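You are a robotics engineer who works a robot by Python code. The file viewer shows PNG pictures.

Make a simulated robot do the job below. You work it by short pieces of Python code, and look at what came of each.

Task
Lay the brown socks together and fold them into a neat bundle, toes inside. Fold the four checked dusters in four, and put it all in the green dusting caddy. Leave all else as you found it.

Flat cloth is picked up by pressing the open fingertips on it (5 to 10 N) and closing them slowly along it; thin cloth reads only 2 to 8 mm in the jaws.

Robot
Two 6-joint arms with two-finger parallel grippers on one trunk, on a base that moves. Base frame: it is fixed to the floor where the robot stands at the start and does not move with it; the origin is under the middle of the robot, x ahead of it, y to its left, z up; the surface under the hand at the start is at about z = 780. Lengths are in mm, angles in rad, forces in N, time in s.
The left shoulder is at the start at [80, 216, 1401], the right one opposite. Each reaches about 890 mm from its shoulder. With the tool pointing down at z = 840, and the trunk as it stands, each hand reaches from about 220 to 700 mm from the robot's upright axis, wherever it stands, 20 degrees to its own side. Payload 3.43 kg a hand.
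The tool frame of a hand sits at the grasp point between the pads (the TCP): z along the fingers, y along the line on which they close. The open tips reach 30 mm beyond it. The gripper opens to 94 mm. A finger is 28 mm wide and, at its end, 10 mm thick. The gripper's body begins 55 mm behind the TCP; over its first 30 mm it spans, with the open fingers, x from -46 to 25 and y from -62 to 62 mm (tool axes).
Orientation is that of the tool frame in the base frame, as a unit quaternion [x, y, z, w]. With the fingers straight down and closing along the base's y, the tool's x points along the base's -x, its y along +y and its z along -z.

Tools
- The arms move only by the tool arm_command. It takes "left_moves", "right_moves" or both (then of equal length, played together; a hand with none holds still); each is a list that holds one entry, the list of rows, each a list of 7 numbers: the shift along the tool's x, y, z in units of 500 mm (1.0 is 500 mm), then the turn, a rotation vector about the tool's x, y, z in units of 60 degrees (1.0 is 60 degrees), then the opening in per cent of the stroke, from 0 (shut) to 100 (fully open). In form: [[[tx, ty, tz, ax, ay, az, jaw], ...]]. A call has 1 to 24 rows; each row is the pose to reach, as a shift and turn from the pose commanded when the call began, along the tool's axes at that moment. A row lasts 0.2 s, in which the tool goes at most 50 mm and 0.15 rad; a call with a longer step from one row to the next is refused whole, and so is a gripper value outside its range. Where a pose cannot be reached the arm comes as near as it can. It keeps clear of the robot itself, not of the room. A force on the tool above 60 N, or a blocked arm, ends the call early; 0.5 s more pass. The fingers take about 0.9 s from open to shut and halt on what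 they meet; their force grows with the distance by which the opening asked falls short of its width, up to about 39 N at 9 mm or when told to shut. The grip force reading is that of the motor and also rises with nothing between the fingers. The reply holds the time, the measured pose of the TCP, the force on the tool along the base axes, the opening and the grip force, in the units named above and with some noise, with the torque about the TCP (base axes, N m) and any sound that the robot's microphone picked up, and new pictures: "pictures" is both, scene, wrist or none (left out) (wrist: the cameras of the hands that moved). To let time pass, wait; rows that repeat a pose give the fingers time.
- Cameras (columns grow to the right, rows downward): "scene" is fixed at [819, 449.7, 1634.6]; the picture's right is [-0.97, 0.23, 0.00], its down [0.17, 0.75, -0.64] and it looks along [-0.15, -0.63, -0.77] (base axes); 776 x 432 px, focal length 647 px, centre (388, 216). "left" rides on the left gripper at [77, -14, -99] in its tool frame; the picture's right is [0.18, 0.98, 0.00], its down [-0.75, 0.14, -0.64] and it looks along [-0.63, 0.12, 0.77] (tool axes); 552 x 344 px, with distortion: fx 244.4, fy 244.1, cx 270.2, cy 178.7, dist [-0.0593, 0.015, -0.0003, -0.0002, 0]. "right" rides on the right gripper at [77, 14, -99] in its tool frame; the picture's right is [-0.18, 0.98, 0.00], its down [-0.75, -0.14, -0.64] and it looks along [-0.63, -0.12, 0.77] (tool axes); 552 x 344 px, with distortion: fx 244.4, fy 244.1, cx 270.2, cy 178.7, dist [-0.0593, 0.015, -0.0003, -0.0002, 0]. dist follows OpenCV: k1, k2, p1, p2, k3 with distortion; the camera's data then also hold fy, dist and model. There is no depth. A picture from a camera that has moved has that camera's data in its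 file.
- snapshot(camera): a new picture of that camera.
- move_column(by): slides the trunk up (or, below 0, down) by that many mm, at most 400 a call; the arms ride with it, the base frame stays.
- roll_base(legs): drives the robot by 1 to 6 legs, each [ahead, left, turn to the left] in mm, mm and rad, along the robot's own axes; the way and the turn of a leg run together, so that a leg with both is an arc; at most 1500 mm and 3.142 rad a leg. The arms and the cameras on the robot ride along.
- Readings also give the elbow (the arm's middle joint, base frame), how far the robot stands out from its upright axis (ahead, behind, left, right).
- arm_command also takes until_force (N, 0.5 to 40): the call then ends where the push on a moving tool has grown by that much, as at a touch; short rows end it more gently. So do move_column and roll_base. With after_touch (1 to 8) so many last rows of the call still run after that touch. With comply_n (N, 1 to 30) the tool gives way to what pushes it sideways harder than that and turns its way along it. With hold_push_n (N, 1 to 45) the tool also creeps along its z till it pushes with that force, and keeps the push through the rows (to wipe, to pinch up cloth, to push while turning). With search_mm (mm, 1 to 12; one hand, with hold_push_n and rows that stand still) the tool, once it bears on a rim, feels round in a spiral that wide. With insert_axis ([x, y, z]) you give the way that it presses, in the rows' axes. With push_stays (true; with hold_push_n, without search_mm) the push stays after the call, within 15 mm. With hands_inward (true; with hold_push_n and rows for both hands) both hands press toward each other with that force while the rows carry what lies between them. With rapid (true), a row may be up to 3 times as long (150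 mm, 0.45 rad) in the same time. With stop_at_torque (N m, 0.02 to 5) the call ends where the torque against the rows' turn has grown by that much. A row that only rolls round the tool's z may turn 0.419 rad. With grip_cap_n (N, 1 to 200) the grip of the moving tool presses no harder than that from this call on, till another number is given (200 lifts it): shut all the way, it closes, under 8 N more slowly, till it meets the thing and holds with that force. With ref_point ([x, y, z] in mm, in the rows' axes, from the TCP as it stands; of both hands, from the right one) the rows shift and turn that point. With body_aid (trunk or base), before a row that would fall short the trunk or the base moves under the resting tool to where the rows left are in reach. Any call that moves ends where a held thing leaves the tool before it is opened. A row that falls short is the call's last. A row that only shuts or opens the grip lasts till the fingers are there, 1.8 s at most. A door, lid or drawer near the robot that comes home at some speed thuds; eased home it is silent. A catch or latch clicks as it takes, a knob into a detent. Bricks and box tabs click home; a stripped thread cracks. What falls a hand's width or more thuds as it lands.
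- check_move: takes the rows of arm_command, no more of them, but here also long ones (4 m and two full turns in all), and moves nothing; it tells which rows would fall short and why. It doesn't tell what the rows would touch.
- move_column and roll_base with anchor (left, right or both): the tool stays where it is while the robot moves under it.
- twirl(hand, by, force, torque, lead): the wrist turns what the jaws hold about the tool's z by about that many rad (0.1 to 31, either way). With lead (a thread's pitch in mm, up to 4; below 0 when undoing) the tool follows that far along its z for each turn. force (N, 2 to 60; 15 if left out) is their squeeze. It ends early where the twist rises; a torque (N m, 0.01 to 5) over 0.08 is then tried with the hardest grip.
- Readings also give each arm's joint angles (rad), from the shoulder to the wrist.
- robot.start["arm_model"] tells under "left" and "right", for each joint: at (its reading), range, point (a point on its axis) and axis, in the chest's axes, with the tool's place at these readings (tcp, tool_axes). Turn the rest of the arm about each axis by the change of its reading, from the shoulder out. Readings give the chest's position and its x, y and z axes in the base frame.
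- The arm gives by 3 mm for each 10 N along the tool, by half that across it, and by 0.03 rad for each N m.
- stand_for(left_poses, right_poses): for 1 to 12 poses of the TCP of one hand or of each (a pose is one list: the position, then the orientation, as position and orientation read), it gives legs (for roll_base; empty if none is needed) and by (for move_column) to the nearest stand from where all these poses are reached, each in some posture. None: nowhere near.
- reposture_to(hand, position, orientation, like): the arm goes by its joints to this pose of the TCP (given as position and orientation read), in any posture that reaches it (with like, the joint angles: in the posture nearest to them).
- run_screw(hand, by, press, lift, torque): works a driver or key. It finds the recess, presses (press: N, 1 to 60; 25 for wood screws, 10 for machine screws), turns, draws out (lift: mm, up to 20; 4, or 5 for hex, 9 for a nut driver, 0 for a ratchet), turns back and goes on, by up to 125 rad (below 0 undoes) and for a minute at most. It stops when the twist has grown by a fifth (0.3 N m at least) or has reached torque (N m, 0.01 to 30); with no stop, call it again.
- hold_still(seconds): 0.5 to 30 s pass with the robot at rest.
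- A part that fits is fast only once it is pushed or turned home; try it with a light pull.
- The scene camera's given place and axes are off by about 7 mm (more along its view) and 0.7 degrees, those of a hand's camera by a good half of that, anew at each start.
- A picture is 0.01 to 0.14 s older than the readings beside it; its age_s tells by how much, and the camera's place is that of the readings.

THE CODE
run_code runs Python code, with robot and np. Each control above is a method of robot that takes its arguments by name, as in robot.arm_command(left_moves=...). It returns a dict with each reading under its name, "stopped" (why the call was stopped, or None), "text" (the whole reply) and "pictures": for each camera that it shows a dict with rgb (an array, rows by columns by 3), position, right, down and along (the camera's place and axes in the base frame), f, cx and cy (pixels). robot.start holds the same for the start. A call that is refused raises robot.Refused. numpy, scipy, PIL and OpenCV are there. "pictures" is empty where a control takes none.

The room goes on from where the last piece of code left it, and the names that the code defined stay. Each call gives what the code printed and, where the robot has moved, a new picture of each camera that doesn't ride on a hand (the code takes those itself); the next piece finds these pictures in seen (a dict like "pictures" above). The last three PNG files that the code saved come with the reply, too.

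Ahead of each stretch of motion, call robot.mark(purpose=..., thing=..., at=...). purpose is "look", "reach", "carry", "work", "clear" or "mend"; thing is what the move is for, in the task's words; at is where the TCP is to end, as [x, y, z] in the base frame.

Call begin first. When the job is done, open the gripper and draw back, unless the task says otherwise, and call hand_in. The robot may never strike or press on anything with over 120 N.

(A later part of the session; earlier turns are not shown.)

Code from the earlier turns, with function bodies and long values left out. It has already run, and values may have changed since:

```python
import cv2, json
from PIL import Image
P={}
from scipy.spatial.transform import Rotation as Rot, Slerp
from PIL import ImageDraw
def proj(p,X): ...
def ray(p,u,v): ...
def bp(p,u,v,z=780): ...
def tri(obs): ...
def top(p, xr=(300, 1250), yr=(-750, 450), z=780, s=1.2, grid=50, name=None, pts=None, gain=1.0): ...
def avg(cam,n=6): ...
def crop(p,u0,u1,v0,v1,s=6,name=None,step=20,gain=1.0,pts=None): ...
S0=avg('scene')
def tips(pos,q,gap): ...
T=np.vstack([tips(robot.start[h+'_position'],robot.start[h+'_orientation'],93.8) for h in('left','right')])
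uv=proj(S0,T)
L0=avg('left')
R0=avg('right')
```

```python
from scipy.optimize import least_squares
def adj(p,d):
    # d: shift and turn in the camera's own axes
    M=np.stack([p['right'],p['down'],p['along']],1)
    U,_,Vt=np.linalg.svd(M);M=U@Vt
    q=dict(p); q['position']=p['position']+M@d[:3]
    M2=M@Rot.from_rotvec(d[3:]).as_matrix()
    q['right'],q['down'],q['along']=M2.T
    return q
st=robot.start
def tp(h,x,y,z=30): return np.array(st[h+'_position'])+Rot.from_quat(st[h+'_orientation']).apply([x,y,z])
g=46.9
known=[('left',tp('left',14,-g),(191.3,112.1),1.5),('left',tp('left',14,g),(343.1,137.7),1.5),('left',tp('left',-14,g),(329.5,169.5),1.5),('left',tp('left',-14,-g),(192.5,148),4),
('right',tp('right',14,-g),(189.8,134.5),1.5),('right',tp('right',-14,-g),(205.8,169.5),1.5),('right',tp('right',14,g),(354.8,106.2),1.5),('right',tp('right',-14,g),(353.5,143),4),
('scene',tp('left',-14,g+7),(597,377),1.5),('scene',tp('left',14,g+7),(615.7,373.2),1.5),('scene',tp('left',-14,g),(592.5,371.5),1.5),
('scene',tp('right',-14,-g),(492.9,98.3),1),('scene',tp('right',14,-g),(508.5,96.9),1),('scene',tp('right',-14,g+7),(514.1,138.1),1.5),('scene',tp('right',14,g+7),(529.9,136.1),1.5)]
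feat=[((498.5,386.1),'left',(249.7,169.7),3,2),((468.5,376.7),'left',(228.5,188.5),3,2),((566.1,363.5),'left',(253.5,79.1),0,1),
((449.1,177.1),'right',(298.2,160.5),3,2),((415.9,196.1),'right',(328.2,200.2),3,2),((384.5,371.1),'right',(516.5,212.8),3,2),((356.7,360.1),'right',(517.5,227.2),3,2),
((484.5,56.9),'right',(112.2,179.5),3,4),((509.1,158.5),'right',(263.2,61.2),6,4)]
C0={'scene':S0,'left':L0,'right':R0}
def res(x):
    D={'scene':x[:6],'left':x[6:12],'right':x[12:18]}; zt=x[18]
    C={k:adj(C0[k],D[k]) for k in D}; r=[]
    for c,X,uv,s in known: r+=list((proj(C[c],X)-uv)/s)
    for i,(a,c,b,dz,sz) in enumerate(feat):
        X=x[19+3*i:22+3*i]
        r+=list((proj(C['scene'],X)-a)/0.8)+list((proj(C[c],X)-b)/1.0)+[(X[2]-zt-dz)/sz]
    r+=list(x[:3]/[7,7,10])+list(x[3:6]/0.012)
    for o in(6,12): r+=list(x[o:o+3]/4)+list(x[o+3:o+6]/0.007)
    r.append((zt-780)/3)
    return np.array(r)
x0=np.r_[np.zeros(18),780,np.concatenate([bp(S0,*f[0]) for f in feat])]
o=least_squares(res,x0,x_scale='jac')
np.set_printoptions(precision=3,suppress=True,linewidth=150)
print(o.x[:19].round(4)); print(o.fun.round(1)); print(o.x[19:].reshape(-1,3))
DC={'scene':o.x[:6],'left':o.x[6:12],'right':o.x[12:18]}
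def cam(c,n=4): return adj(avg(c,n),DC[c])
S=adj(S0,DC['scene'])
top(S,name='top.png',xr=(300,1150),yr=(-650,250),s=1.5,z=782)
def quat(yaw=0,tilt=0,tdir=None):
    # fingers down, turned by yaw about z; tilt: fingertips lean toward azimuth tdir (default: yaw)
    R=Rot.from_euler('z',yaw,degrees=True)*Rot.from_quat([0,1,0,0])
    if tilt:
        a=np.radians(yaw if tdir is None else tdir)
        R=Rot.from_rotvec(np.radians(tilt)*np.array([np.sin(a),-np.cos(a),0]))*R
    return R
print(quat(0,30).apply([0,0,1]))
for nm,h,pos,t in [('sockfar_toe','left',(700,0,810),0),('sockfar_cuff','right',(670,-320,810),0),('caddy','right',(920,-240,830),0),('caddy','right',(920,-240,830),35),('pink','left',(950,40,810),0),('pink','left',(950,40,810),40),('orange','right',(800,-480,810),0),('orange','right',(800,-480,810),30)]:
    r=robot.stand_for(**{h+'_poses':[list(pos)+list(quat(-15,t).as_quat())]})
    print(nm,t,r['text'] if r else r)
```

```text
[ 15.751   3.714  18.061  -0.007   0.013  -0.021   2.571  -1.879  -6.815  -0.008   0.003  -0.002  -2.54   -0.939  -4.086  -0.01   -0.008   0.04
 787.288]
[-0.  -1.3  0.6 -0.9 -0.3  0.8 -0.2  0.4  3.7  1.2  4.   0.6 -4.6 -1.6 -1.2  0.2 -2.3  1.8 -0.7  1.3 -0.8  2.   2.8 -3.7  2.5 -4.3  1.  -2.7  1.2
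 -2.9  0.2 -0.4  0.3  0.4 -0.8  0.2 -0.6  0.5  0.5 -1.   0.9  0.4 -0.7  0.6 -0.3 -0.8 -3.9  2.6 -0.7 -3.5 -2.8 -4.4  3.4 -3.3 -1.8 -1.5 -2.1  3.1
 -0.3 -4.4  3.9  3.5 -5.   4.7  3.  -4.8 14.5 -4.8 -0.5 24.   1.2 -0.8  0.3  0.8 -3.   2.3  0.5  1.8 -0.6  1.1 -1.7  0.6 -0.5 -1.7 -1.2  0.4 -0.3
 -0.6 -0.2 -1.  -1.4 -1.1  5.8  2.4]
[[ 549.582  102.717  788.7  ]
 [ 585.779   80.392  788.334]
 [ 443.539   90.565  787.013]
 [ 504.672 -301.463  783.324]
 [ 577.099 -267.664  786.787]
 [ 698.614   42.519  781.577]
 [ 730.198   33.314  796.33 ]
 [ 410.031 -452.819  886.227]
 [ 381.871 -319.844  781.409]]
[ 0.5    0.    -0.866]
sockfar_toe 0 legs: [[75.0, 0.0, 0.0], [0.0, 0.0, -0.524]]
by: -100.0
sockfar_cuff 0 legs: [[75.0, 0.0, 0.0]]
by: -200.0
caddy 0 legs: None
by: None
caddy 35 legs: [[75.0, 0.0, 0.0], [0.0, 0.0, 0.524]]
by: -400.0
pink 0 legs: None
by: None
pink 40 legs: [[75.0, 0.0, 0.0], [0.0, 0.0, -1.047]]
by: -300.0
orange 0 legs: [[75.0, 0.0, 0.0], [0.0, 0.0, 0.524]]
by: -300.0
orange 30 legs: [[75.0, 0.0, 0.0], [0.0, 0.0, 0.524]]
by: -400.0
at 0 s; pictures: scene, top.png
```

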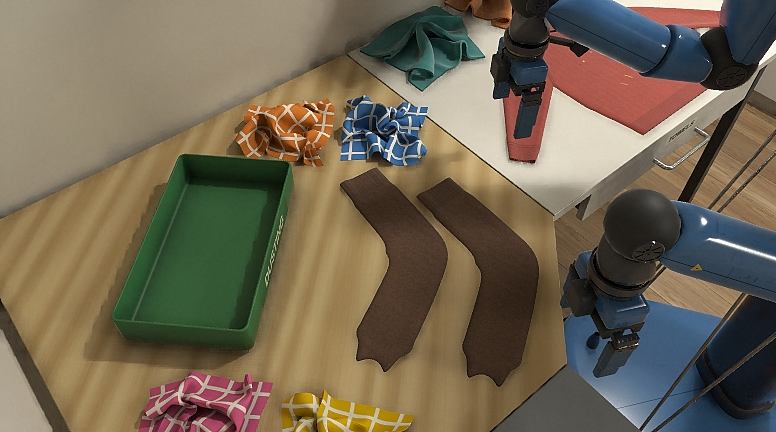

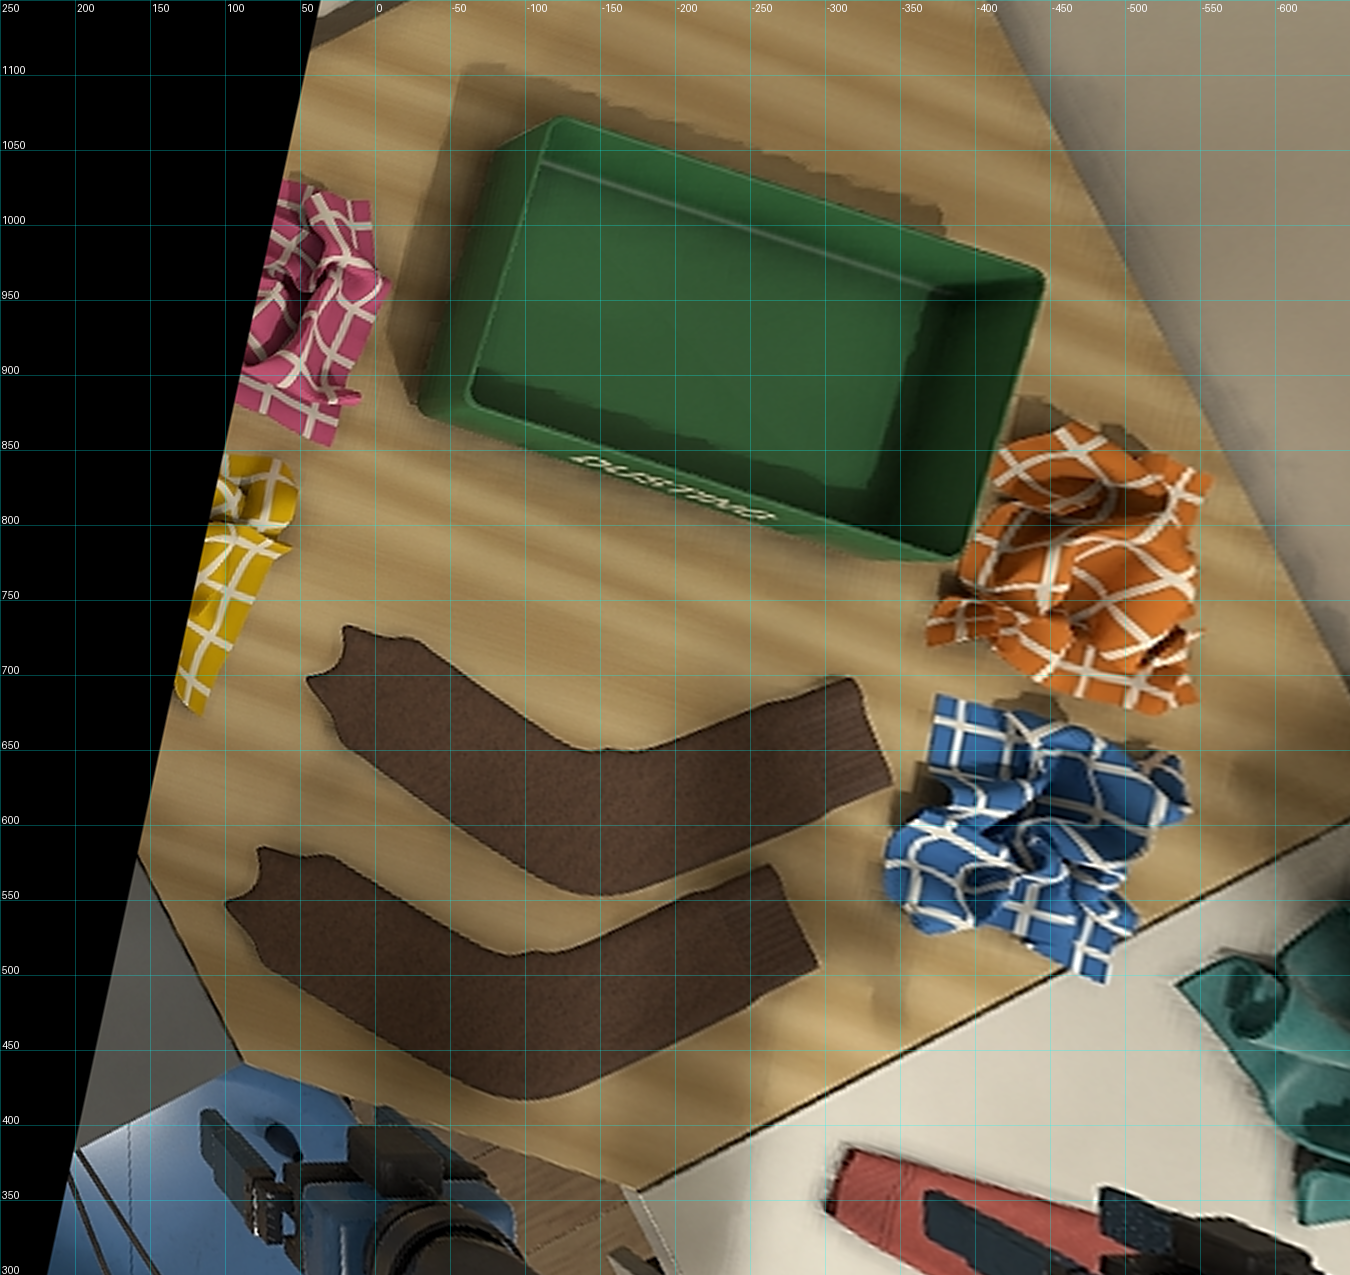

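```python
feat[7]=((421.8,91.2),'right',(112.2,179.5),3,4)
x0=np.r_[np.zeros(18),780,np.concatenate([bp(S0,*f[0]) for f in feat])]
o=least_squares(res,x0,x_scale='jac')
np.set_printoptions(precision=4,suppress=True,linewidth=150)
print(o.x[:19].round(4)); print(o.fun.round(1)); print(o.x[19:].reshape(-1,3))
np.set_printoptions(precision=2,suppress=True,linewidth=150)
DC={'scene':o.x[:6],'left':o.x[6:12],'right':o.x[12:18]}
S=adj(S0,DC['scene'])
top(S,name='top.png',xr=(300,1150),yr=(-650,250),s=1.5,z=782)
for z in (0,150,200,250,300,350): print(z,bp(S,563,322,z),bp(S,570,315,z),bp(S,645,300,z),bp(S,720,318,z),bp(S,592,345,z),bp(S,695,365,z))
print('white table edge',bp(S,553,214),bp(S,776,55),'leg',bp(S,685,198,400),bp(S,685,198,200),bp(S,685,198,0),bp(S,760,85,650))
L=adj(L0,DC['left']);Rr=adj(R0,DC['right'])
for z in (0,300,600,740): print('legs',z,bp(L,261,26,z),bp(L,276,14,z),bp(L,254,66,z),bp(L,283,60,z))
print('gray edge',bp(L,253.5,79),bp(L,500,12))
```

```text
[ 10.2447  17.1894   7.0396   0.0105   0.0166  -0.0148   2.9479  -0.7914  -7.0337   0.0017  -0.0009  -0.0004  -1.4325  -2.7215   5.1084  -0.0128
  -0.0121   0.0364 780.1905]
[ 0.3 -0.6  0.7 -0.5 -0.1  1.3 -0.   0.7  0.1  1.   1.4  1.6 -1.4 -3.  -0.1  0.4 -1.9 -0.1 -0.6 -0.6 -0.5  0.2  1.1  0.7  0.7  0.   0.  -0.5  0.1
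 -0.7 -0.1  0.   0.  -0.1  0.1 -0.  -0.1  0.2  0.  -0.1  0.1  1.2 -0.9 -0.3  0.5 -1.  -1.1  0.7 -1.  -0.1 -2.4 -2.   1.5 -3.   0.9 -1.3 -2.1  2.9
  0.  -4.4  4.4  3.8 -5.3  5.2  3.   0.7  0.3 -0.2  0.9 -1.5 -0.1  0.2 -0.1 -0.1  0.6  1.5  2.5  0.7  0.9  1.4 -1.2  0.7 -0.2 -1.8  0.2 -0.1 -0.1
 -0.4 -0.7  1.3 -1.8 -1.7  5.2  0.1]
[[ 550.7406  101.5284  783.4288]
 [ 587.1752   78.5619  783.0415]
 [ 443.3274   89.6293  780.7103]
 [ 503.0402 -304.9256  783.0519]
 [ 575.4524 -272.4919  785.0544]
 [ 700.5015   37.8037  774.3317]
 [ 732.3205   28.7365  789.1893]
 [ 483.8765 -555.0601  777.1201]
 [ 382.3286 -320.2829  788.4655]]
0 [  54.87 -385.49    0.  ] [  25.14 -403.35    0.  ] [-217.68 -404.31    0.  ] [-405.59 -299.34    0.  ] [   3.97 -297.19    0.  ] [-251.85 -177.1     0.  ]
150 [ 124.96 -307.08  150.  ] [  97.99 -323.28  150.  ] [-122.32 -324.15  150.  ] [-292.82 -228.91  150.  ] [  78.78 -226.97  150.  ] [-153.33 -118.    150.  ]
200 [ 148.32 -280.94  200.  ] [ 122.27 -296.59  200.  ] [ -90.54 -297.43  200.  ] [-255.23 -205.44  200.  ] [ 103.71 -203.56  200.  ] [-120.49  -98.3   200.  ]
250 [ 171.68 -254.8   250.  ] [ 146.55 -269.9   250.  ] [ -58.75 -270.71  250.  ] [-217.63 -181.96  250.  ] [ 128.65 -180.15  250.  ] [-87.65 -78.61 250.  ]
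300 [ 195.05 -228.67  300.  ] [ 170.83 -243.21  300.  ] [ -26.97 -243.99  300.  ] [-180.04 -158.49  300.  ] [ 153.58 -156.74  300.  ] [-54.81 -58.91 300.  ]
350 [ 218.41 -202.53  350.  ] [ 195.11 -216.52  350.  ] [   4.82 -217.28  350.  ] [-142.45 -135.01  350.  ] [ 178.52 -133.33  350.  ] [-21.97 -39.21 350.  ]
white table edge [ 350.27 -183.29  780.  ] [-320.99 -519.24  780.  ] leg [-215.73 -455.42  400.  ] [-384.3  -605.78  200.  ] [-552.87 -756.15    0.  ] [-381.44 -568.91  650.  ]
legs 0 [500.81  82.52   0.  ] [453.98 128.46   0.  ] [643.55  78.02   0.  ] [600.32 185.95   0.  ]
legs 300 [461.3  85.5 300. ] [428.25 117.92 300.  ] [562.04  82.32 300.  ] [531.53 158.5  300.  ]
legs 600 [421.78  88.48 600.  ] [402.51 107.39 600.  ] [480.52  86.63 600.  ] [462.73 131.05 600.  ]
legs 740 [403.34  89.87 740.  ] [390.5  102.47 740.  ] [442.48  88.64 740.  ] [430.63 118.24 740.  ]
gray edge [443.54  90.48 780.  ] [347.25 285.65 780.  ]
at 0 s; pictures: top.png
```

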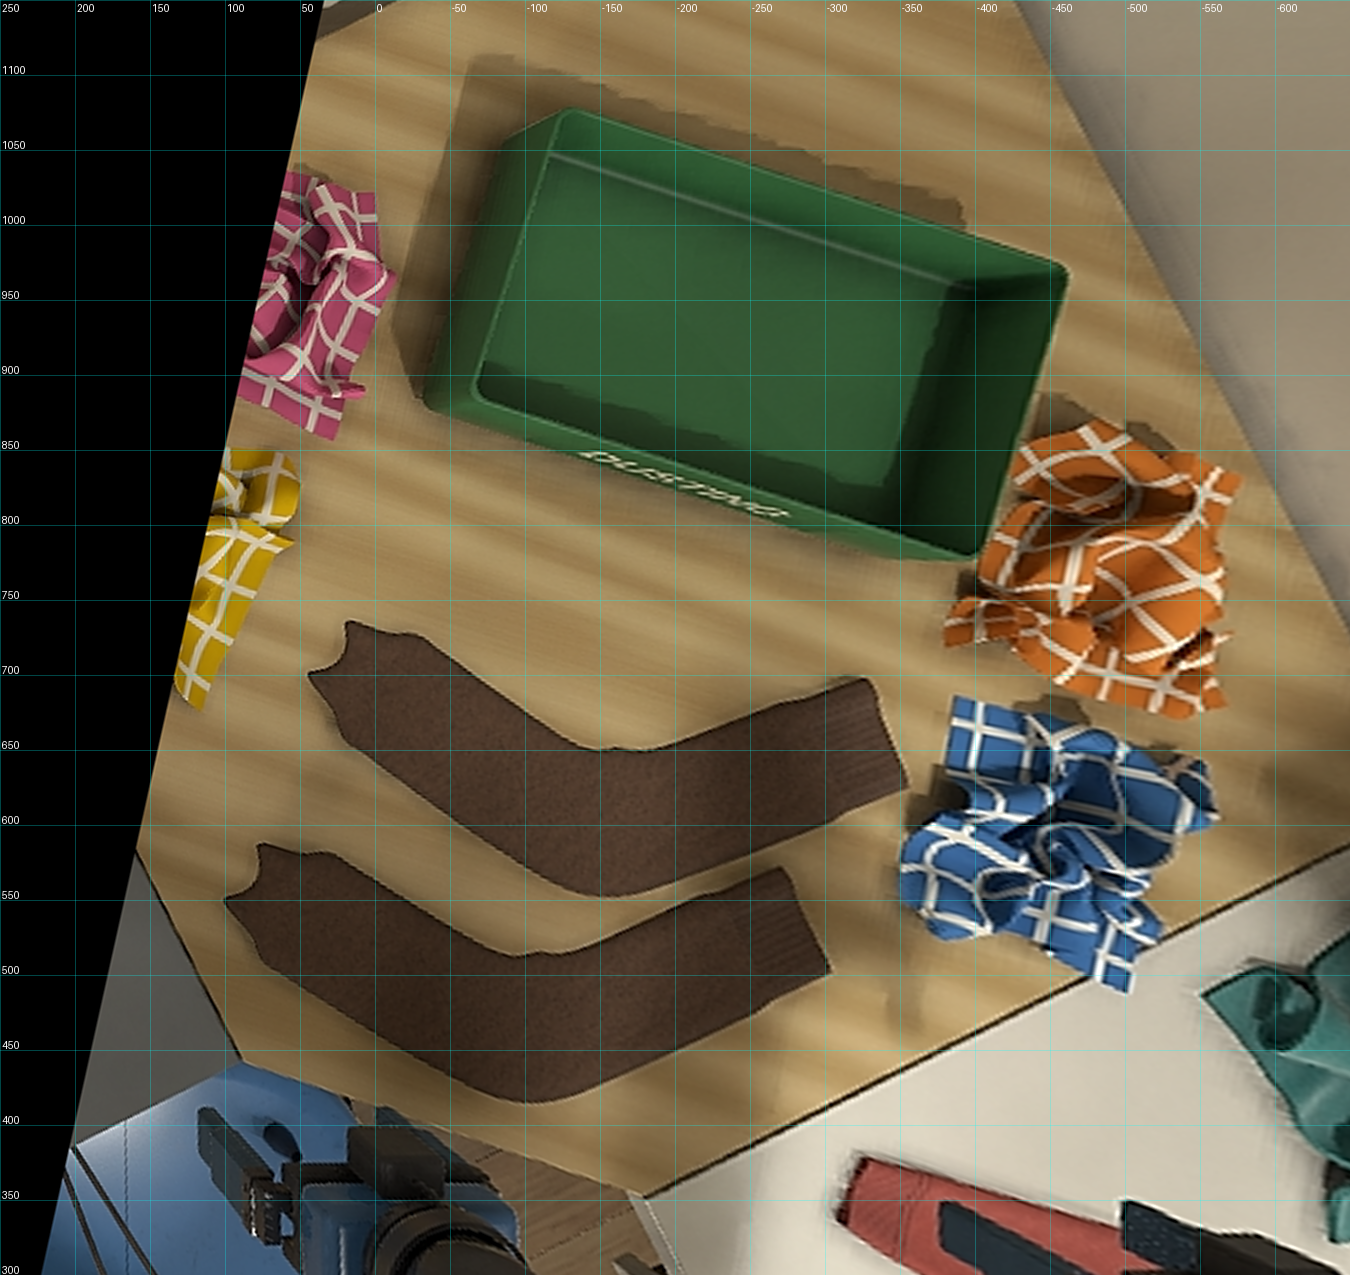

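```python
feat[5]=((410.5,350.1),'right',(516.5,212.8),3,4); feat[6]=((384.5,371.1),'right',(517.5,227.2),3,2)
x0=np.r_[np.zeros(18),780,np.concatenate([bp(S0,*f[0]) for f in feat])]
o=least_squares(res,x0,x_scale='jac')
np.set_printoptions(precision=4,suppress=True,linewidth=150)
print(o.x[:19].round(4)); print(o.fun.round(1)); print(o.x[19:].reshape(-1,3))
np.set_printoptions(precision=2,suppress=True,linewidth=150)
DC={'scene':o.x[:6],'left':o.x[6:12],'right':o.x[12:18]}
S=adj(S0,DC['scene']);L=adj(L0,DC['left']);Rr=adj(R0,DC['right'])
top(S,name='top.png',xr=(300,1150),yr=(-650,250),s=1.5,z=782)
top(Rr,xr=(300,1150),yr=(-650,250),name='topr.png',s=1.2,z=782,gain=1.5)
crop(R0,470,552,200,344,s=8,name='b.png',gain=1.7)
```

```text
[  4.6147   0.8421  -0.9815  -0.0032   0.0195  -0.0046   3.232   -1.2468  -7.2234  -0.0026  -0.003   -0.0002  -2.6278  -1.3285   5.0675  -0.0005
   0.0011   0.0019 779.3516]
[ 0.4 -0.7  0.7 -0.7 -0.1  1.   0.   0.6  0.2 -0.5  0.5  0.7 -0.8 -0.5 -0.3  1.3 -1.2 -0.2 -0.1 -0.8  0.2  0.1  0.6  0.7  0.  -0.1 -0.1 -0.4 -0.1
 -0.7  0.2  0.1 -0.2  0.2 -0.1  0.2  0.1 -0.2  0.2 -0.3  0.3  0.6 -0.6  0.   0.2  0.3 -0.  -0.   0.3 -0.4 -0.3  0.2 -0.1 -0.4  0.7 -0.   0.  -0.
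 -0.1  0.3  0.1 -0.   0.1  0.4 -0.5  0.  -0.1  0.1 -0.  -0.1 -0.4 -0.2  0.1 -0.2 -0.   0.7  0.1 -0.1 -0.3  1.6 -0.4  0.8 -0.3 -1.8 -0.4 -0.4 -0.
 -0.7 -0.3  1.3 -0.1  0.2  0.3 -0.2]
[[ 553.3904  101.1682  782.0541]
 [ 590.2124   77.7487  781.8263]
 [ 444.5737   89.8801  779.5063]
 [ 501.9617 -303.4432  781.6445]
 [ 574.4495 -270.0371  783.7695]
 [ 660.6108   18.9773  783.4401]
 [ 704.9088   41.8393  781.4209]
 [ 485.9549 -547.9629  781.8427]
 [ 381.0628 -321.8679  785.3155]]
at 0 s; pictures: top.png, topr.png, b.png
```

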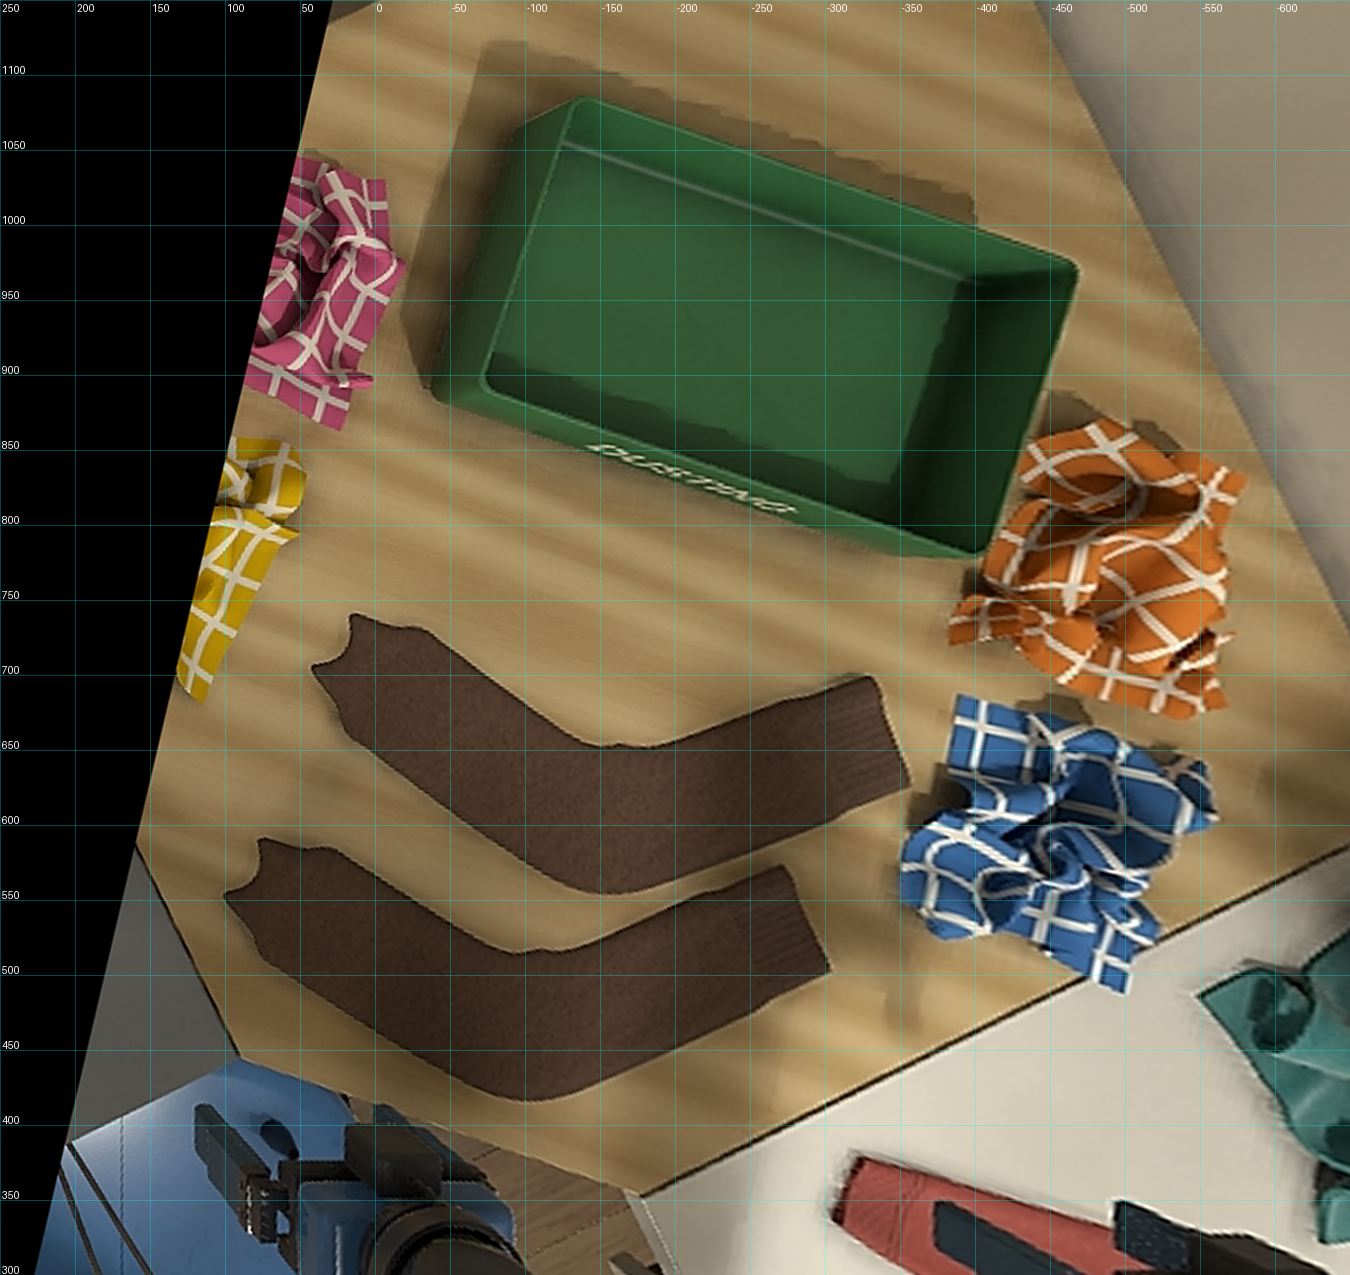

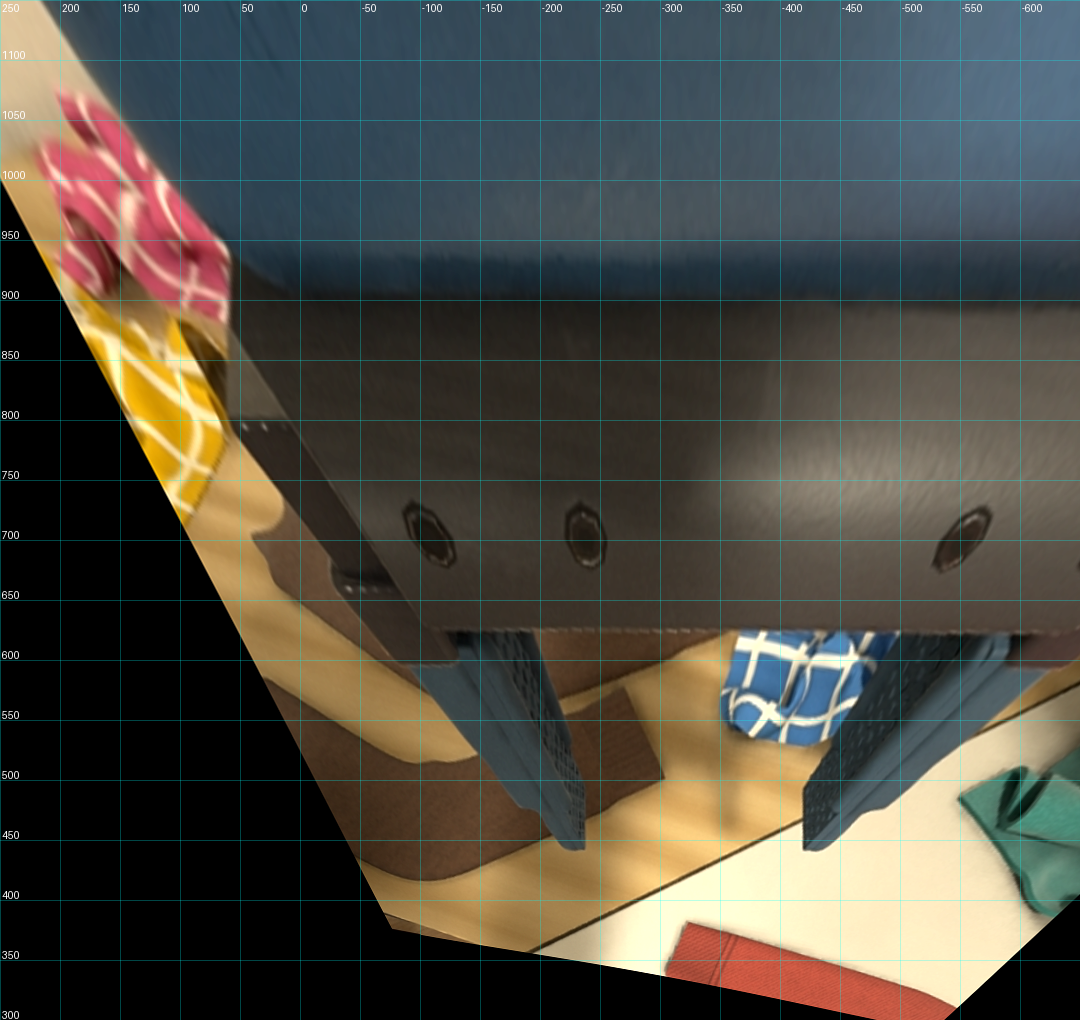

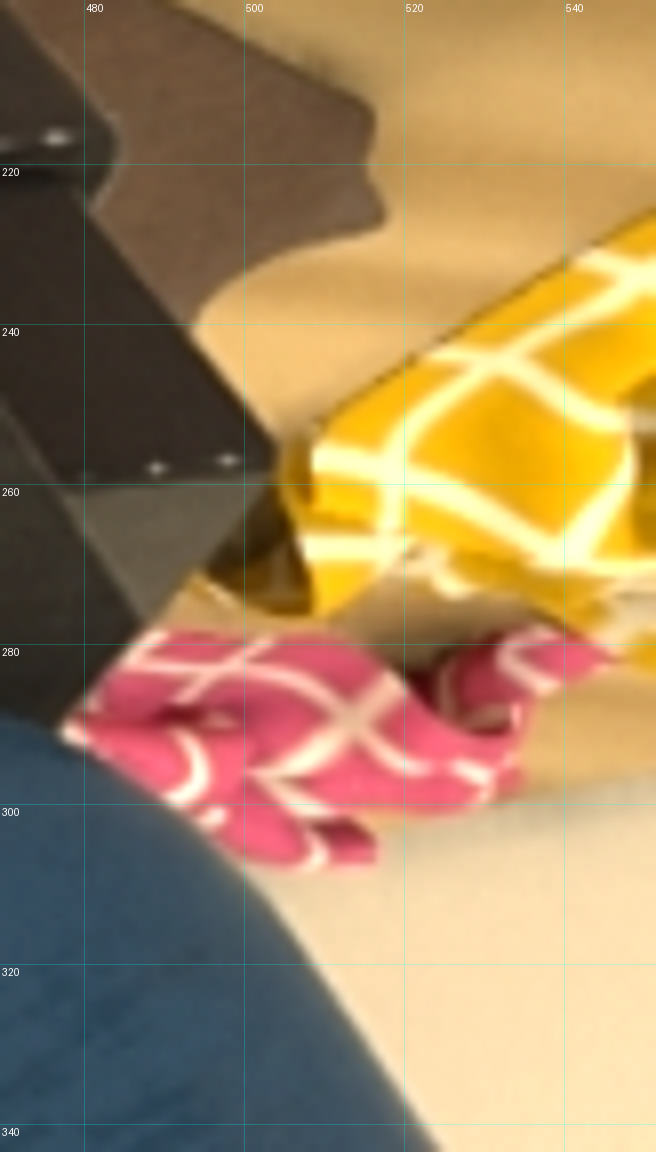

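```python
AM=robot.start['arm_model']
def fk(h,q,full=False):
    m=AM[h]; R=np.eye(3); t=np.zeros(3); pts=[]
    for i in range(7):
        p=np.array(m['point'][i]); pts.append(R@p+t)
        if i==2: continue
        Ri=cv2.Rodrigues(np.array(m['axis'][i],float)*(q[i]-m['at'][i]))[0]
        t=t+R@(p-Ri@p); R=R@Ri
    X=R@np.array(m['tcp'])+t; Rt=R@np.array(m['tool_axes']).T
    return (X,Rt,pts) if full else (X,Rt)
IDX=[0,1,3,4,5,6]
def ik(h,pos,R,stand,q0=None):
    # stand: x,y,heading(deg),chest z
    Rb=Rot.from_euler('z',stand[2],degrees=True).as_matrix(); c=np.array([stand[0],stand[1],stand[3]])
    p=Rb.T@(np.array(pos)-c); Rt=Rb.T@R.as_matrix()
    q0=np.array(AM[h]['at'] if q0 is None else q0,float); rg=np.array(AM[h]['range'])[IDX]
    def f(x):
        q=np.zeros(7);q[IDX]=x;X,Rr_=fk(h,q)
        return np.r_[X-p,200*cv2.Rodrigues(Rr_@Rt.T)[0].ravel()]
    o=least_squares(f,np.clip(q0[IDX],rg[:,0]+.03,rg[:,1]-.03),bounds=(rg[:,0]+.02,rg[:,1]-.02),max_nfev=40)
    q=np.zeros(7);q[IDX]=o.x
    pts=fk(h,q,True)[2]
    return np.linalg.norm(o.fun),q,Rb@pts[3]+c
for nm,h,pos,t in [('a','right',(800,-200,810),0),('a','right',(840,-200,810),0),('a','right',(880,-200,810),0),('a','left',(800,0,810),0),('a','left',(840,0,810),0),('a','left',(880,0,810),0),('a','left',(900,-100,810),0),('a','left',(860,-200,810),0)]:
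    r=robot.stand_for(**{h+'_poses':[list(pos)+list(quat(-15,t).as_quat())]})
    print(h,pos,t,r['text'].replace('\n',' '))
for stand in [(75,0,-15,1200),(75,0,-15,1150),(75,30,-18,1150),(75,0,0,1150)]:
    print(stand)
    for nm,h,pos,yaw,t in [('toe','left',(700,0,810),-15,0),('cuff','right',(670,-320,810),-15,0),('near','left',(470,50,810),-15,0),('near','right',(420,-200,810),-15,0),('nearhigh','right',(450,-200,1050),-15,0),('caddy','right',(900,-200,830),0,20),('caddy','right',(880,-300,830),0,20),('caddy','left',(920,-130,830),-25,30),('pink','left',(880,40,810),-10,20),('pink','left',(950,40,810),-10,40),('orange','right',(730,-400,810),0,0),('orange','right',(690,-560,810),0,0)]:
        e,q,el=ik(h,pos,quat(yaw,t),stand); print('  ',nm,h,pos,t,round(e,1),q,el.round())
```

```text
right (800, -200, 810) 0 legs: [[75.0, 0.0, 0.0], [0.0, 0.0, 0.524]] by: -200.0
right (840, -200, 810) 0 legs: [[75.0, 0.0, 0.0], [0.0, 0.0, 1.047]] by: -200.0
right (880, -200, 810) 0 legs: [[75.0, 0.0, 0.0], [0.0, 0.0, 0.524]] by: -300.0
left (800, 0, 810) 0 legs: [[75.0, 0.0, 0.0], [0.0, 0.0, -1.047]] by: -100.0
left (840, 0, 810) 0 legs: [[75.0, 0.0, 0.0], [0.0, 0.0, -1.047]] by: -200.0
left (880, 0, 810) 0 legs: [[75.0, 0.0, 0.0], [0.0, 0.0, -1.047]] by: -200.0
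left (900, -100, 810) 0 legs: [[75.0, 0.0, 0.0], [0.0, 0.0, -1.047]] by: -300.0
left (860, -200, 810) 0 legs: [[75.0, 0.0, 0.0], [0.0, 0.0, -1.571]] by: -200.0
(75, 0, -15, 1200)
   toe left (700, 0, 810) 0 5.7 [-0.1   0.55  0.    1.45 -0.   -1.99  0.1 ] [415. 109. 911.]
   cuff right (670, -320, 810) 0 0.0 [-0.1   0.72  0.    1.16 -0.   -1.88  0.1 ] [ 360. -271.  953.]
   near left (470, 50, 810) 0 44.9 [-0.22 -0.17  0.    2.35  0.   -1.99  0.22] [185. 200. 837.]
   near right (420, -200, 810) 0 45.4 [-0.35 -0.09  0.    2.27  0.   -1.99  0.35] [ 101. -229.  836.]
   nearhigh right (450, -200, 1050) 0 171.1 [-0.34  0.14  0.    2.55  0.   -1.99  0.34] [ 181. -222.  846.]
   caddy right (900, -200, 830) 20 55.9 [-0.3   1.2   0.    0.22 -0.01 -0.91  0.04] [ 448. -215. 1104.]
   caddy right (880, -300, 830) 20 42.6 [-0.16  1.2   0.    0.22  0.04 -0.95 -0.11] [ 446. -263. 1105.]
   caddy left (920, -130, 830) 30 16.6 [-0.16  1.18  0.    0.22  0.01 -0.83 -0.02] [ 527.   46. 1097.]
   pink left (880, 40, 810) 20 0.0 [ 0.04  0.86  0.    0.86 -0.02 -1.37  0.05] [499. 122. 992.]
   pink left (950, 40, 810) 40 0.0 [ 0.06  0.9   0.    0.67 -0.02 -0.87  0.03] [ 509.  126. 1005.]
   orange right (730, -400, 810) 0 0.0 [ 0.    1.12  0.    0.37 -0.   -1.49 -0.26] [ 427. -318. 1076.]
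   orange right (690, -560, 810) 0 14.7 [ 0.25  1.2   0.    0.22 -0.   -1.37 -0.51] [ 403. -400. 1103.]
(75, 0, -15, 1150)
   toe left (700, 0, 810) 0 34.2 [-0.1   0.56  0.    1.55 -0.   -1.99  0.1 ] [418. 108. 864.]
   cuff right (670, -320, 810) 0 4.8 [-0.1   0.76  0.    1.24 -0.   -1.99  0.1 ] [ 370. -272.  914.]
   near left (470, 50, 810) 0 71.1 [-0.22 -0.19  0.    2.48  0.   -1.99  0.22] [180. 202. 787.]
   near right (420, -200, 810) 0 71.7 [-0.35 -0.1   0.    2.39  0.   -1.99  0.35] [  97. -229.  786.]
   nearhigh right (450, -200, 1050) 0 198.1 [-0.34  0.23  0.    2.55  0.   -1.99  0.34] [ 215. -219.  806.]
   caddy right (900, -200, 830) 20 46.8 [-0.3   1.27  0.    0.22 -0.01 -1.    0.04] [ 453. -215. 1080.]
   caddy right (880, -300, 830) 20 33.7 [-0.16  1.28  0.    0.22  0.04 -1.04 -0.11] [ 452. -264. 1080.]
   caddy left (920, -130, 830) 30 6.5 [-0.16  1.26  0.    0.22  0.01 -0.93 -0.02] [ 534.   43. 1074.]
   pink left (880, 40, 810) 20 0.0 [ 0.04  0.88  0.    0.98 -0.02 -1.51  0.04] [504. 121. 948.]
   pink left (950, 40, 810) 40 0.0 [ 0.06  0.89  0.    0.84 -0.02 -1.04  0.03] [507. 127. 952.]
   orange right (730, -400, 810) 0 0.0 [ 0.    1.08  0.    0.62 -0.   -1.7  -0.26] [ 421. -317. 1011.]
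   orange right (690, -560, 810) 0 6.4 [ 0.25  1.27  0.    0.22 -0.   -1.47 -0.51] [ 408. -403. 1079.]
(75, 30, -18, 1150)
   toe left (700, 0, 810) 0 34.3 [-0.1   0.56  0.    1.55 -0.   -1.99  0.15] [423. 121. 863.]
   cuff right (670, -320, 810) 0 0.0 [-0.11  0.82  0.    1.14 -0.   -1.96  0.06] [ 368. -258.  929.]
   near left (470, 50, 810) 0 71.2 [-0.25 -0.18  0.    2.47  0.   -1.99  0.3 ] [194. 226. 787.]
   near right (420, -200, 810) 0 71.6 [-0.31 -0.07  0.    2.36  0.   -1.99  0.26] [  97. -200.  786.]
   nearhigh right (450, -200, 1050) 0 195.2 [-0.31  0.24  0.    2.55  0.   -1.99  0.26] [ 207. -200.  807.]
   caddy right (900, -200, 830) 20 55.6 [-0.31  1.27  0.    0.22  0.   -0.97 -0.  ] [ 442. -200. 1079.]
   caddy right (880, -300, 830) 20 45.4 [-0.18  1.27  0.    0.22  0.05 -1.   -0.15] [ 438. -248. 1080.]
   caddy left (920, -130, 830) 30 7.2 [-0.14  1.26  0.    0.22 -0.01 -0.93  0.02] [ 538.   54. 1074.]
   pink left (880, 40, 810) 20 0.0 [ 0.05  0.87  0.    1.01 -0.03 -1.52  0.08] [507. 133. 944.]
   pink left (950, 40, 810) 40 0.0 [ 0.07  0.87  0.    0.88 -0.05 -1.06  0.07] [510. 139. 946.]
   orange right (730, -400, 810) 0 3.8 [-0.01  1.27  0.    0.22 -0.   -1.48 -0.3 ] [ 425. -306. 1078.]
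   orange right (690, -560, 810) 0 23.8 [ 0.22  1.27  0.    0.22 -0.   -1.41 -0.54] [ 391. -382. 1080.]
(75, 0, 0, 1150)
   toe left (700, 0, 810) 0 1.2 [-0.38  0.78  0.    1.21  0.   -1.99  0.11] [416. 112. 919.]
   cuff right (670, -320, 810) 0 34.6 [ 0.2   0.56  0.    1.55 -0.   -1.99  0.06] [ 374. -260.  863.]
   near left (470, 50, 810) 0 70.9 [-0.48 -0.    0.    2.29  0.   -1.99  0.22] [186. 199. 788.]
   near right (420, -200, 810) 0 69.0 [-0.06 -0.27  0.    2.55 -0.   -1.99  0.32] [  93. -219.  791.]
   nearhigh right (450, -200, 1050) 0 220.1 [-0.3   0.17  0.    2.55 -0.53 -1.99  0.16] [ 249. -186.  800.]
   caddy right (900, -200, 830) 20 2.4 [-0.02  1.28  0.    0.22 -0.01 -1.14  0.03] [ 513. -207. 1082.]
   caddy right (880, -300, 830) 20 0.0 [ 0.13  1.11  0.    0.58  0.04 -1.34 -0.13] [ 493. -259. 1021.]
   caddy left (920, -130, 830) 30 54.6 [-0.42  1.25  0.    0.22  0.01 -0.79 -0.02] [ 479.   70. 1070.]
   pink left (880, 40, 810) 20 6.2 [-0.24  1.25  0.    0.22 -0.03 -1.1   0.08] [ 500.  130. 1071.]
   pink left (950, 40, 810) 40 20.0 [-0.23  1.2   0.    0.22 -0.05 -0.67  0.08] [ 497.  137. 1052.]
   orange right (730, -400, 810) 0 0.0 [ 0.31  0.84  0.    1.1  -0.   -1.94 -0.31] [ 435. -305.  936.]
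   orange right (690, -560, 810) 0 0.0 [ 0.57  0.97  0.    0.85 -0.   -1.81 -0.57] [ 423. -388.  975.]
at 0 s; pictures: scene
```

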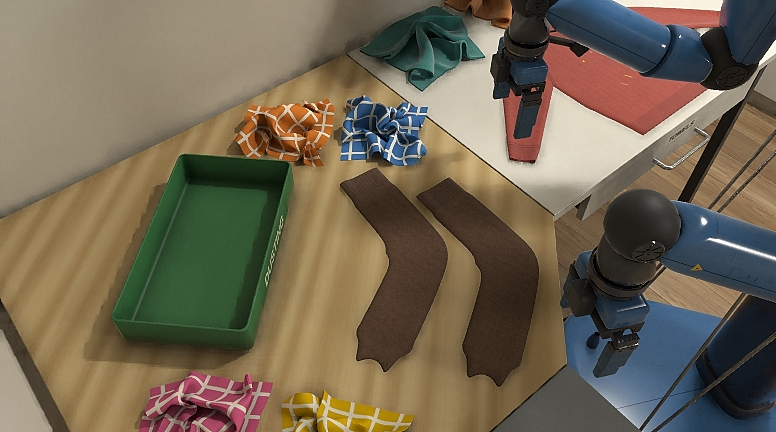

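```python
import time
from scipy.interpolate import PchipInterpolator
from scipy import ndimage as ndi
ST={k:v for k,v in robot.start.items()}
JAW={'left':94.,'right':94.}
HS=('left','right')
def upd(r):
    for k,v in r.items():
        if k not in('pictures','text'): ST[k]=v
    return r
def pose(h): return np.array(ST[h+'_position'],float),Rot.from_quat(ST[h+'_orientation'])
def stand():
    c=ST['chest position']; a=ST['chest axes'][0]
    return (c[0],c[1],np.degrees(np.arctan2(a[1],a[0])),c[2])
def show(r,hs=HS):
    print('t',r.get('time'),'stopped:',r['stopped'],'chest',np.round(stand(),1))
    for h in hs:
        if h+'_position' in r: print(' ',h,r[h+'_position'],'F',r[h+'_wrist_force'],'gap',r[h+'_finger_gap'],'gf',r[h+'_gripper_force'],'q',r[h+'_joint angles'],'el',r[h+'_elbow'])
    extra=[l for l in r['text'].split('\n') if not l.startswith(('left_','right_','time','chest','trunk travel','robot x','stands out'))]
    if extra: print('  |',' | '.join(extra))
def plan(W,v=45,w=0.135,start=None,ease=True):
    # W: hand -> list of (pos,Rot,jaw mm); same count for both hands
    hs=list(W); n=len(W[hs[0]]); K={}
    for h in hs:
        s=start[h] if start else (*pose(h),JAW[h])
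        L=[s]
        for p,R,j in W[h]: L.append((L[-1][0] if p is None else np.array(p,float),L[-1][1] if R is None else R,L[-1][2] if j is None else j))
        K[h]=L
    vs=np.broadcast_to(v,(n,))
    seg=[max(0.3,*[max(np.linalg.norm(K[h][i+1][0]-K[h][i][0])/vs[i],(K[h][i+1][1]*K[h][i][1].inv()).magnitude()/w,abs(K[h][i+1][2]-K[h][i][2])/22) for h in hs]) for i in range(n)]
    t=np.r_[0,np.cumsum(seg)]; td=np.linspace(0,t[-1],600); F={}
    c=np.zeros(599); vv=vs[np.clip(np.searchsorted(t,td[1:])-1,0,n-1)]
    for h in hs:
        fp=PchipInterpolator(t,np.array([k[0] for k in K[h]])); fr=Slerp(t,Rot.concatenate([k[1] for k in K[h]])); js=[k[2] for k in K[h]]
        F[h]=(fp,fr,js); p=fp(td);R=fr(td)
        c=np.maximum(c,np.maximum(np.linalg.norm(np.diff(p,axis=0),axis=1)/vv,(R[1:]*R[:-1].inv()).magnitude()/w)); c=np.maximum(c,np.abs(np.diff(np.interp(td,t,js)))/22)
    cc=np.r_[0,np.cumsum(c+1e-9)]
    N=max(1,int(np.ceil(cc[-1]+(1.0 if ease else 0))))
    wts=np.ones(N)
    if ease and N>=3: wts[0]=.6;wts[-1]=.4
    s=np.cumsum(wts)/wts.sum()*cc[-1]; ts=np.clip(np.interp(s,cc,td),0,t[-1])
    return {h:[(F[h][0](x),F[h][1](x),float(np.interp(x,t,F[h][2]))) for x in ts] for h in hs}
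def rows(h,ps,base=None):
    p0,R0_=base if base else pose(h)
    return [[*map(float,R0_.inv().apply(p-p0)/500),*map(float,(R0_.inv()*R).as_rotvec()/(np.pi/3)),float(np.clip(j/94*100,0,100))] for p,R,j in ps]
def chk(T,sd=None,q0=None,verbose=True):
    sd=sd or stand(); ok=True; out={}
    for h in T:
        q=np.array(q0[h] if q0 else ST[h+'_joint angles']); es=[];ez=[];dq=[]
        for p,R,j in T[h]:
            e,q2,el=ik(h,p,R,sd,q); es.append(e);ez.append(el[2]);dq.append(np.abs(q2-q).max());q=q2
        out[h]=q
        if verbose: print(h,len(es),'rows; worst ik',round(max(es),1),'at',int(np.argmax(es)),'last',round(es[-1],1),'min elbow z',round(min(ez)),'max dq',round(max(dq),2),'end q',q)
        ok&=max(es)<4
    return ok,out
def run(T,quiet=False,**kw):
    n=len(next(iter(T.values()))); k=int(np.ceil(n/24)); m=int(np.ceil(n/k))
    for i in range(0,n,m):
        r=upd(robot.arm_command(**{h+'_moves':[rows(h,T[h][i:i+m])] for h in T},**kw))
        for h in T: JAW[h]=T[h][min(i+m,n)-1][2]
        if r['stopped']: break
    if not quiet or r['stopped']: show(r,list(T))
    return r
def go(left=None,right=None,v=45,w=0.135,force=False,hold=0,**kw):
    W={h:x for h,x in(('left',left),('right',right)) if x}
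    T=plan(W,v,w)
    for h in T: T[h]+= [T[h][-1]]*hold
    ok,_=chk(T)
    if not ok and not force: raise RuntimeError('out of reach')
    return run(T,**kw)
def U(a): a=np.radians(a); return np.array([np.cos(a),np.sin(a),0.])
def tcp_at(tip,R): return np.array(tip,float)-R.apply([0,0,30])
def tip(h): p,R=pose(h); return p+R.apply([0,0,30])
# sock masks
XR=(380,800);YR=(-400,150)
def sockmask(p,z=783):
    im=np.array(top(p,XR,YR,z=z,s=1,grid=0)).astype(float)
    m=(im[...,0]<125)&(im[...,0]>im[...,2]+8)&(im[...,1]<0.80*im[...,0])&(im[...,1]>0.55*im[...,0])
    return ndi.binary_opening(m,iterations=2),im
m,im=sockmask(S); lab,n=ndi.label(m); 
def pts_of(mask): r,c=np.nonzero(mask); return np.c_[XR[1]-r,YR[1]-c].astype(float)
big=np.argsort(-ndi.sum(m,lab,range(1,n+1)))[:2]+1
SK=sorted([ndi.binary_fill_holes(lab==b) for b in big],key=lambda k:pts_of(k)[:,0].mean())
from scipy.spatial import cKDTree
ca,cb=[pts_of(k&~ndi.binary_erosion(k)) for k in SK]
tr=cKDTree(cb); c0=pts_of(SK[0]).mean(0); c1=pts_of(SK[1]).mean(0)
def R2(a): return np.array([[np.cos(a),-np.sin(a)],[np.sin(a),np.cos(a)]])
o2=least_squares(lambda x:tr.query((ca-c0)@R2(x[2]).T+x[:2])[0],[*c1,-0.07],x_scale=[1,1,.01],diff_step=1e-3)
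print(c0,c1,o2.x[:2],np.degrees(o2.x[2]),o2.fun.mean(),[k.sum() for k in SK])
def n2f(p): return np.r_[(np.array(p[:2])-c0)@R2(o2.x[2]).T+o2.x[:2],p[2:]]
top(S,XR,YR,z=783,s=2.4,name='top.png',pts=[(545,45),(525,-254),n2f((545,45)),n2f((525,-254))]+list(n2f(q) for q in ca[::25]))
```

```text
[501.51 -99.87] [ 639.19 -154.  ] [ 639.2  -154.06] -4.0917921366564896 0.753059667850237 [np.int64(35423), np.int64(35200)]
at 0 s; pictures: top.png
```

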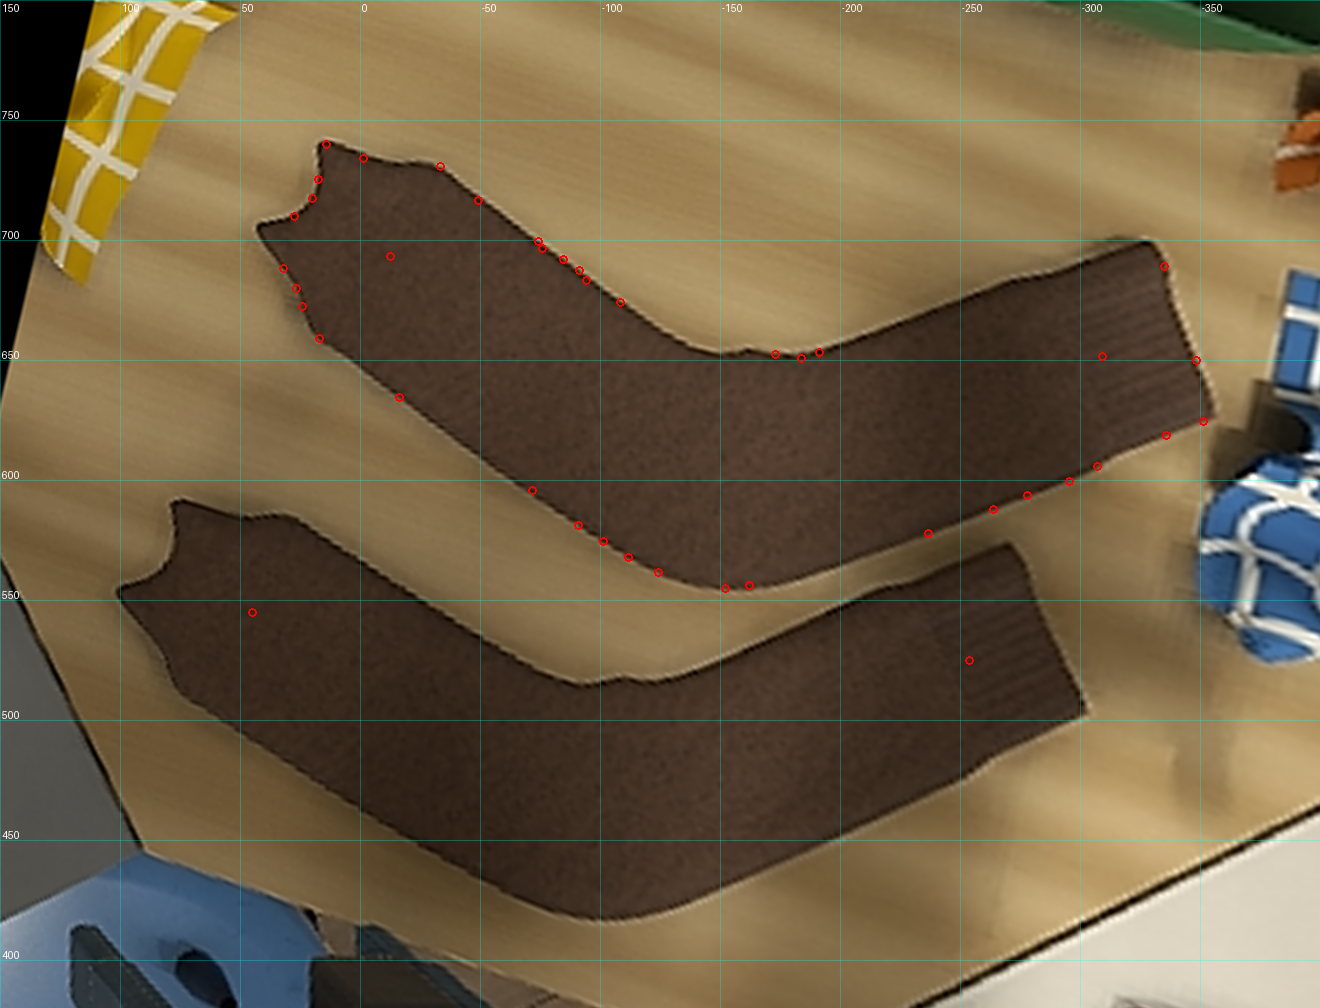

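```python
gL=np.array([539,35,783.]); gR=np.array([520,-244,783.]); RL=quat(-29); RR=quat(21)
robot.mark(purpose='reach',thing='near brown sock',at=[539,35,820])
r=upd(robot.roll_base(legs=[[85,40,0]])); show(r)
if not r['stopped']:
    r=upd(robot.move_column(by=-60)); show(r)
    r=go(left=[(gL+[0,0,55],RL,46),(gL+[0,0,37],RL,46)],right=[(gR+[0,0,55],RR,46),(gR+[0,0,37],RR,46)],v=[40,15])
def wr(h,name,s=2,gain=1.3,n=3):
    p=cam(h,n); im=np.clip(p['rgb'].astype(float)*gain,0,255).astype(np.uint8)
    Image.fromarray(im).resize((im.shape[1]*s,im.shape[0]*s),Image.BICUBIC).save(name); return p
wr('left','a.png');wr('right','b.png',gain=1.7);
```

```text
t 2.0 stopped: None chest [  84.4   39.9   -0.1 1400.4]
  left [532.3, 144.7, 915.5] F [0.7, 0.0, -0.4] gap 93.8 gf 0.1 q [-0.29, 0.103, 0.0, 1.827, 0.0, -1.93, 0.291] el [235.0, 234.0, 1044.0]
  right [482.5, -278.0, 927.7] F [-0.7, 1.2, 0.0] gap 93.8 gf 0.0 q [0.309, -0.021, 0.0, 2.011, 0.0, -1.99, -0.309] el [191.0, -185.0, 1037.0]
t 3.3 stopped: None chest [  83.3   39.5   -0.1 1340.7]
  left [531.8, 143.9, 856.6] F [0.4, 1.4, -1.6] gap 93.8 gf 0.0 q [-0.291, 0.103, 0.0, 1.827, 0.0, -1.93, 0.291] el [235.0, 234.0, 984.0]
  right [481.9, -278.9, 868.5] F [-1.6, 0.2, 0.6] gap 93.8 gf 0.0 q [0.309, -0.019, 0.0, 2.011, 0.0, -1.991, -0.309] el [191.0, -185.0, 978.0]
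left 7 rows; worst ik 0.0 at 1 last 0.0 min elbow z 986 max dq 0.1 end q [-0.53  0.22  0.    1.55  0.   -1.78  0.02]
right 7 rows; worst ik 0.0 at 3 last 0.0 min elbow z 978 max dq 0.07 end q [ 0.19  0.03  0.    1.8  -0.   -1.83 -0.55]
t 5.1 stopped: None chest [  83.4   39.4   -0.1 1340.8]
  left [539.1, 35.2, 819.1] F [0.4, -0.3, -0.9] gap 45.9 gf 0.1 q [-0.527, 0.225, 0.0, 1.552, 0.002, -1.777, 0.023] el [264.0, 196.0, 996.0]
  right [519.3, -243.3, 818.8] F [-0.4, 0.3, 1.3] gap 46.2 gf 0.0 q [0.183, 0.028, 0.0, 1.799, -0.002, -1.831, -0.553] el [209.0, -185.0, 980.0]
  | left joints allow a turn about the tool's z of: [2.967, -2.967] | right joints allow a turn about the tool's z of: [3.491, -2.443]
at 5 s; pictures: scene, a.png, b.png
```

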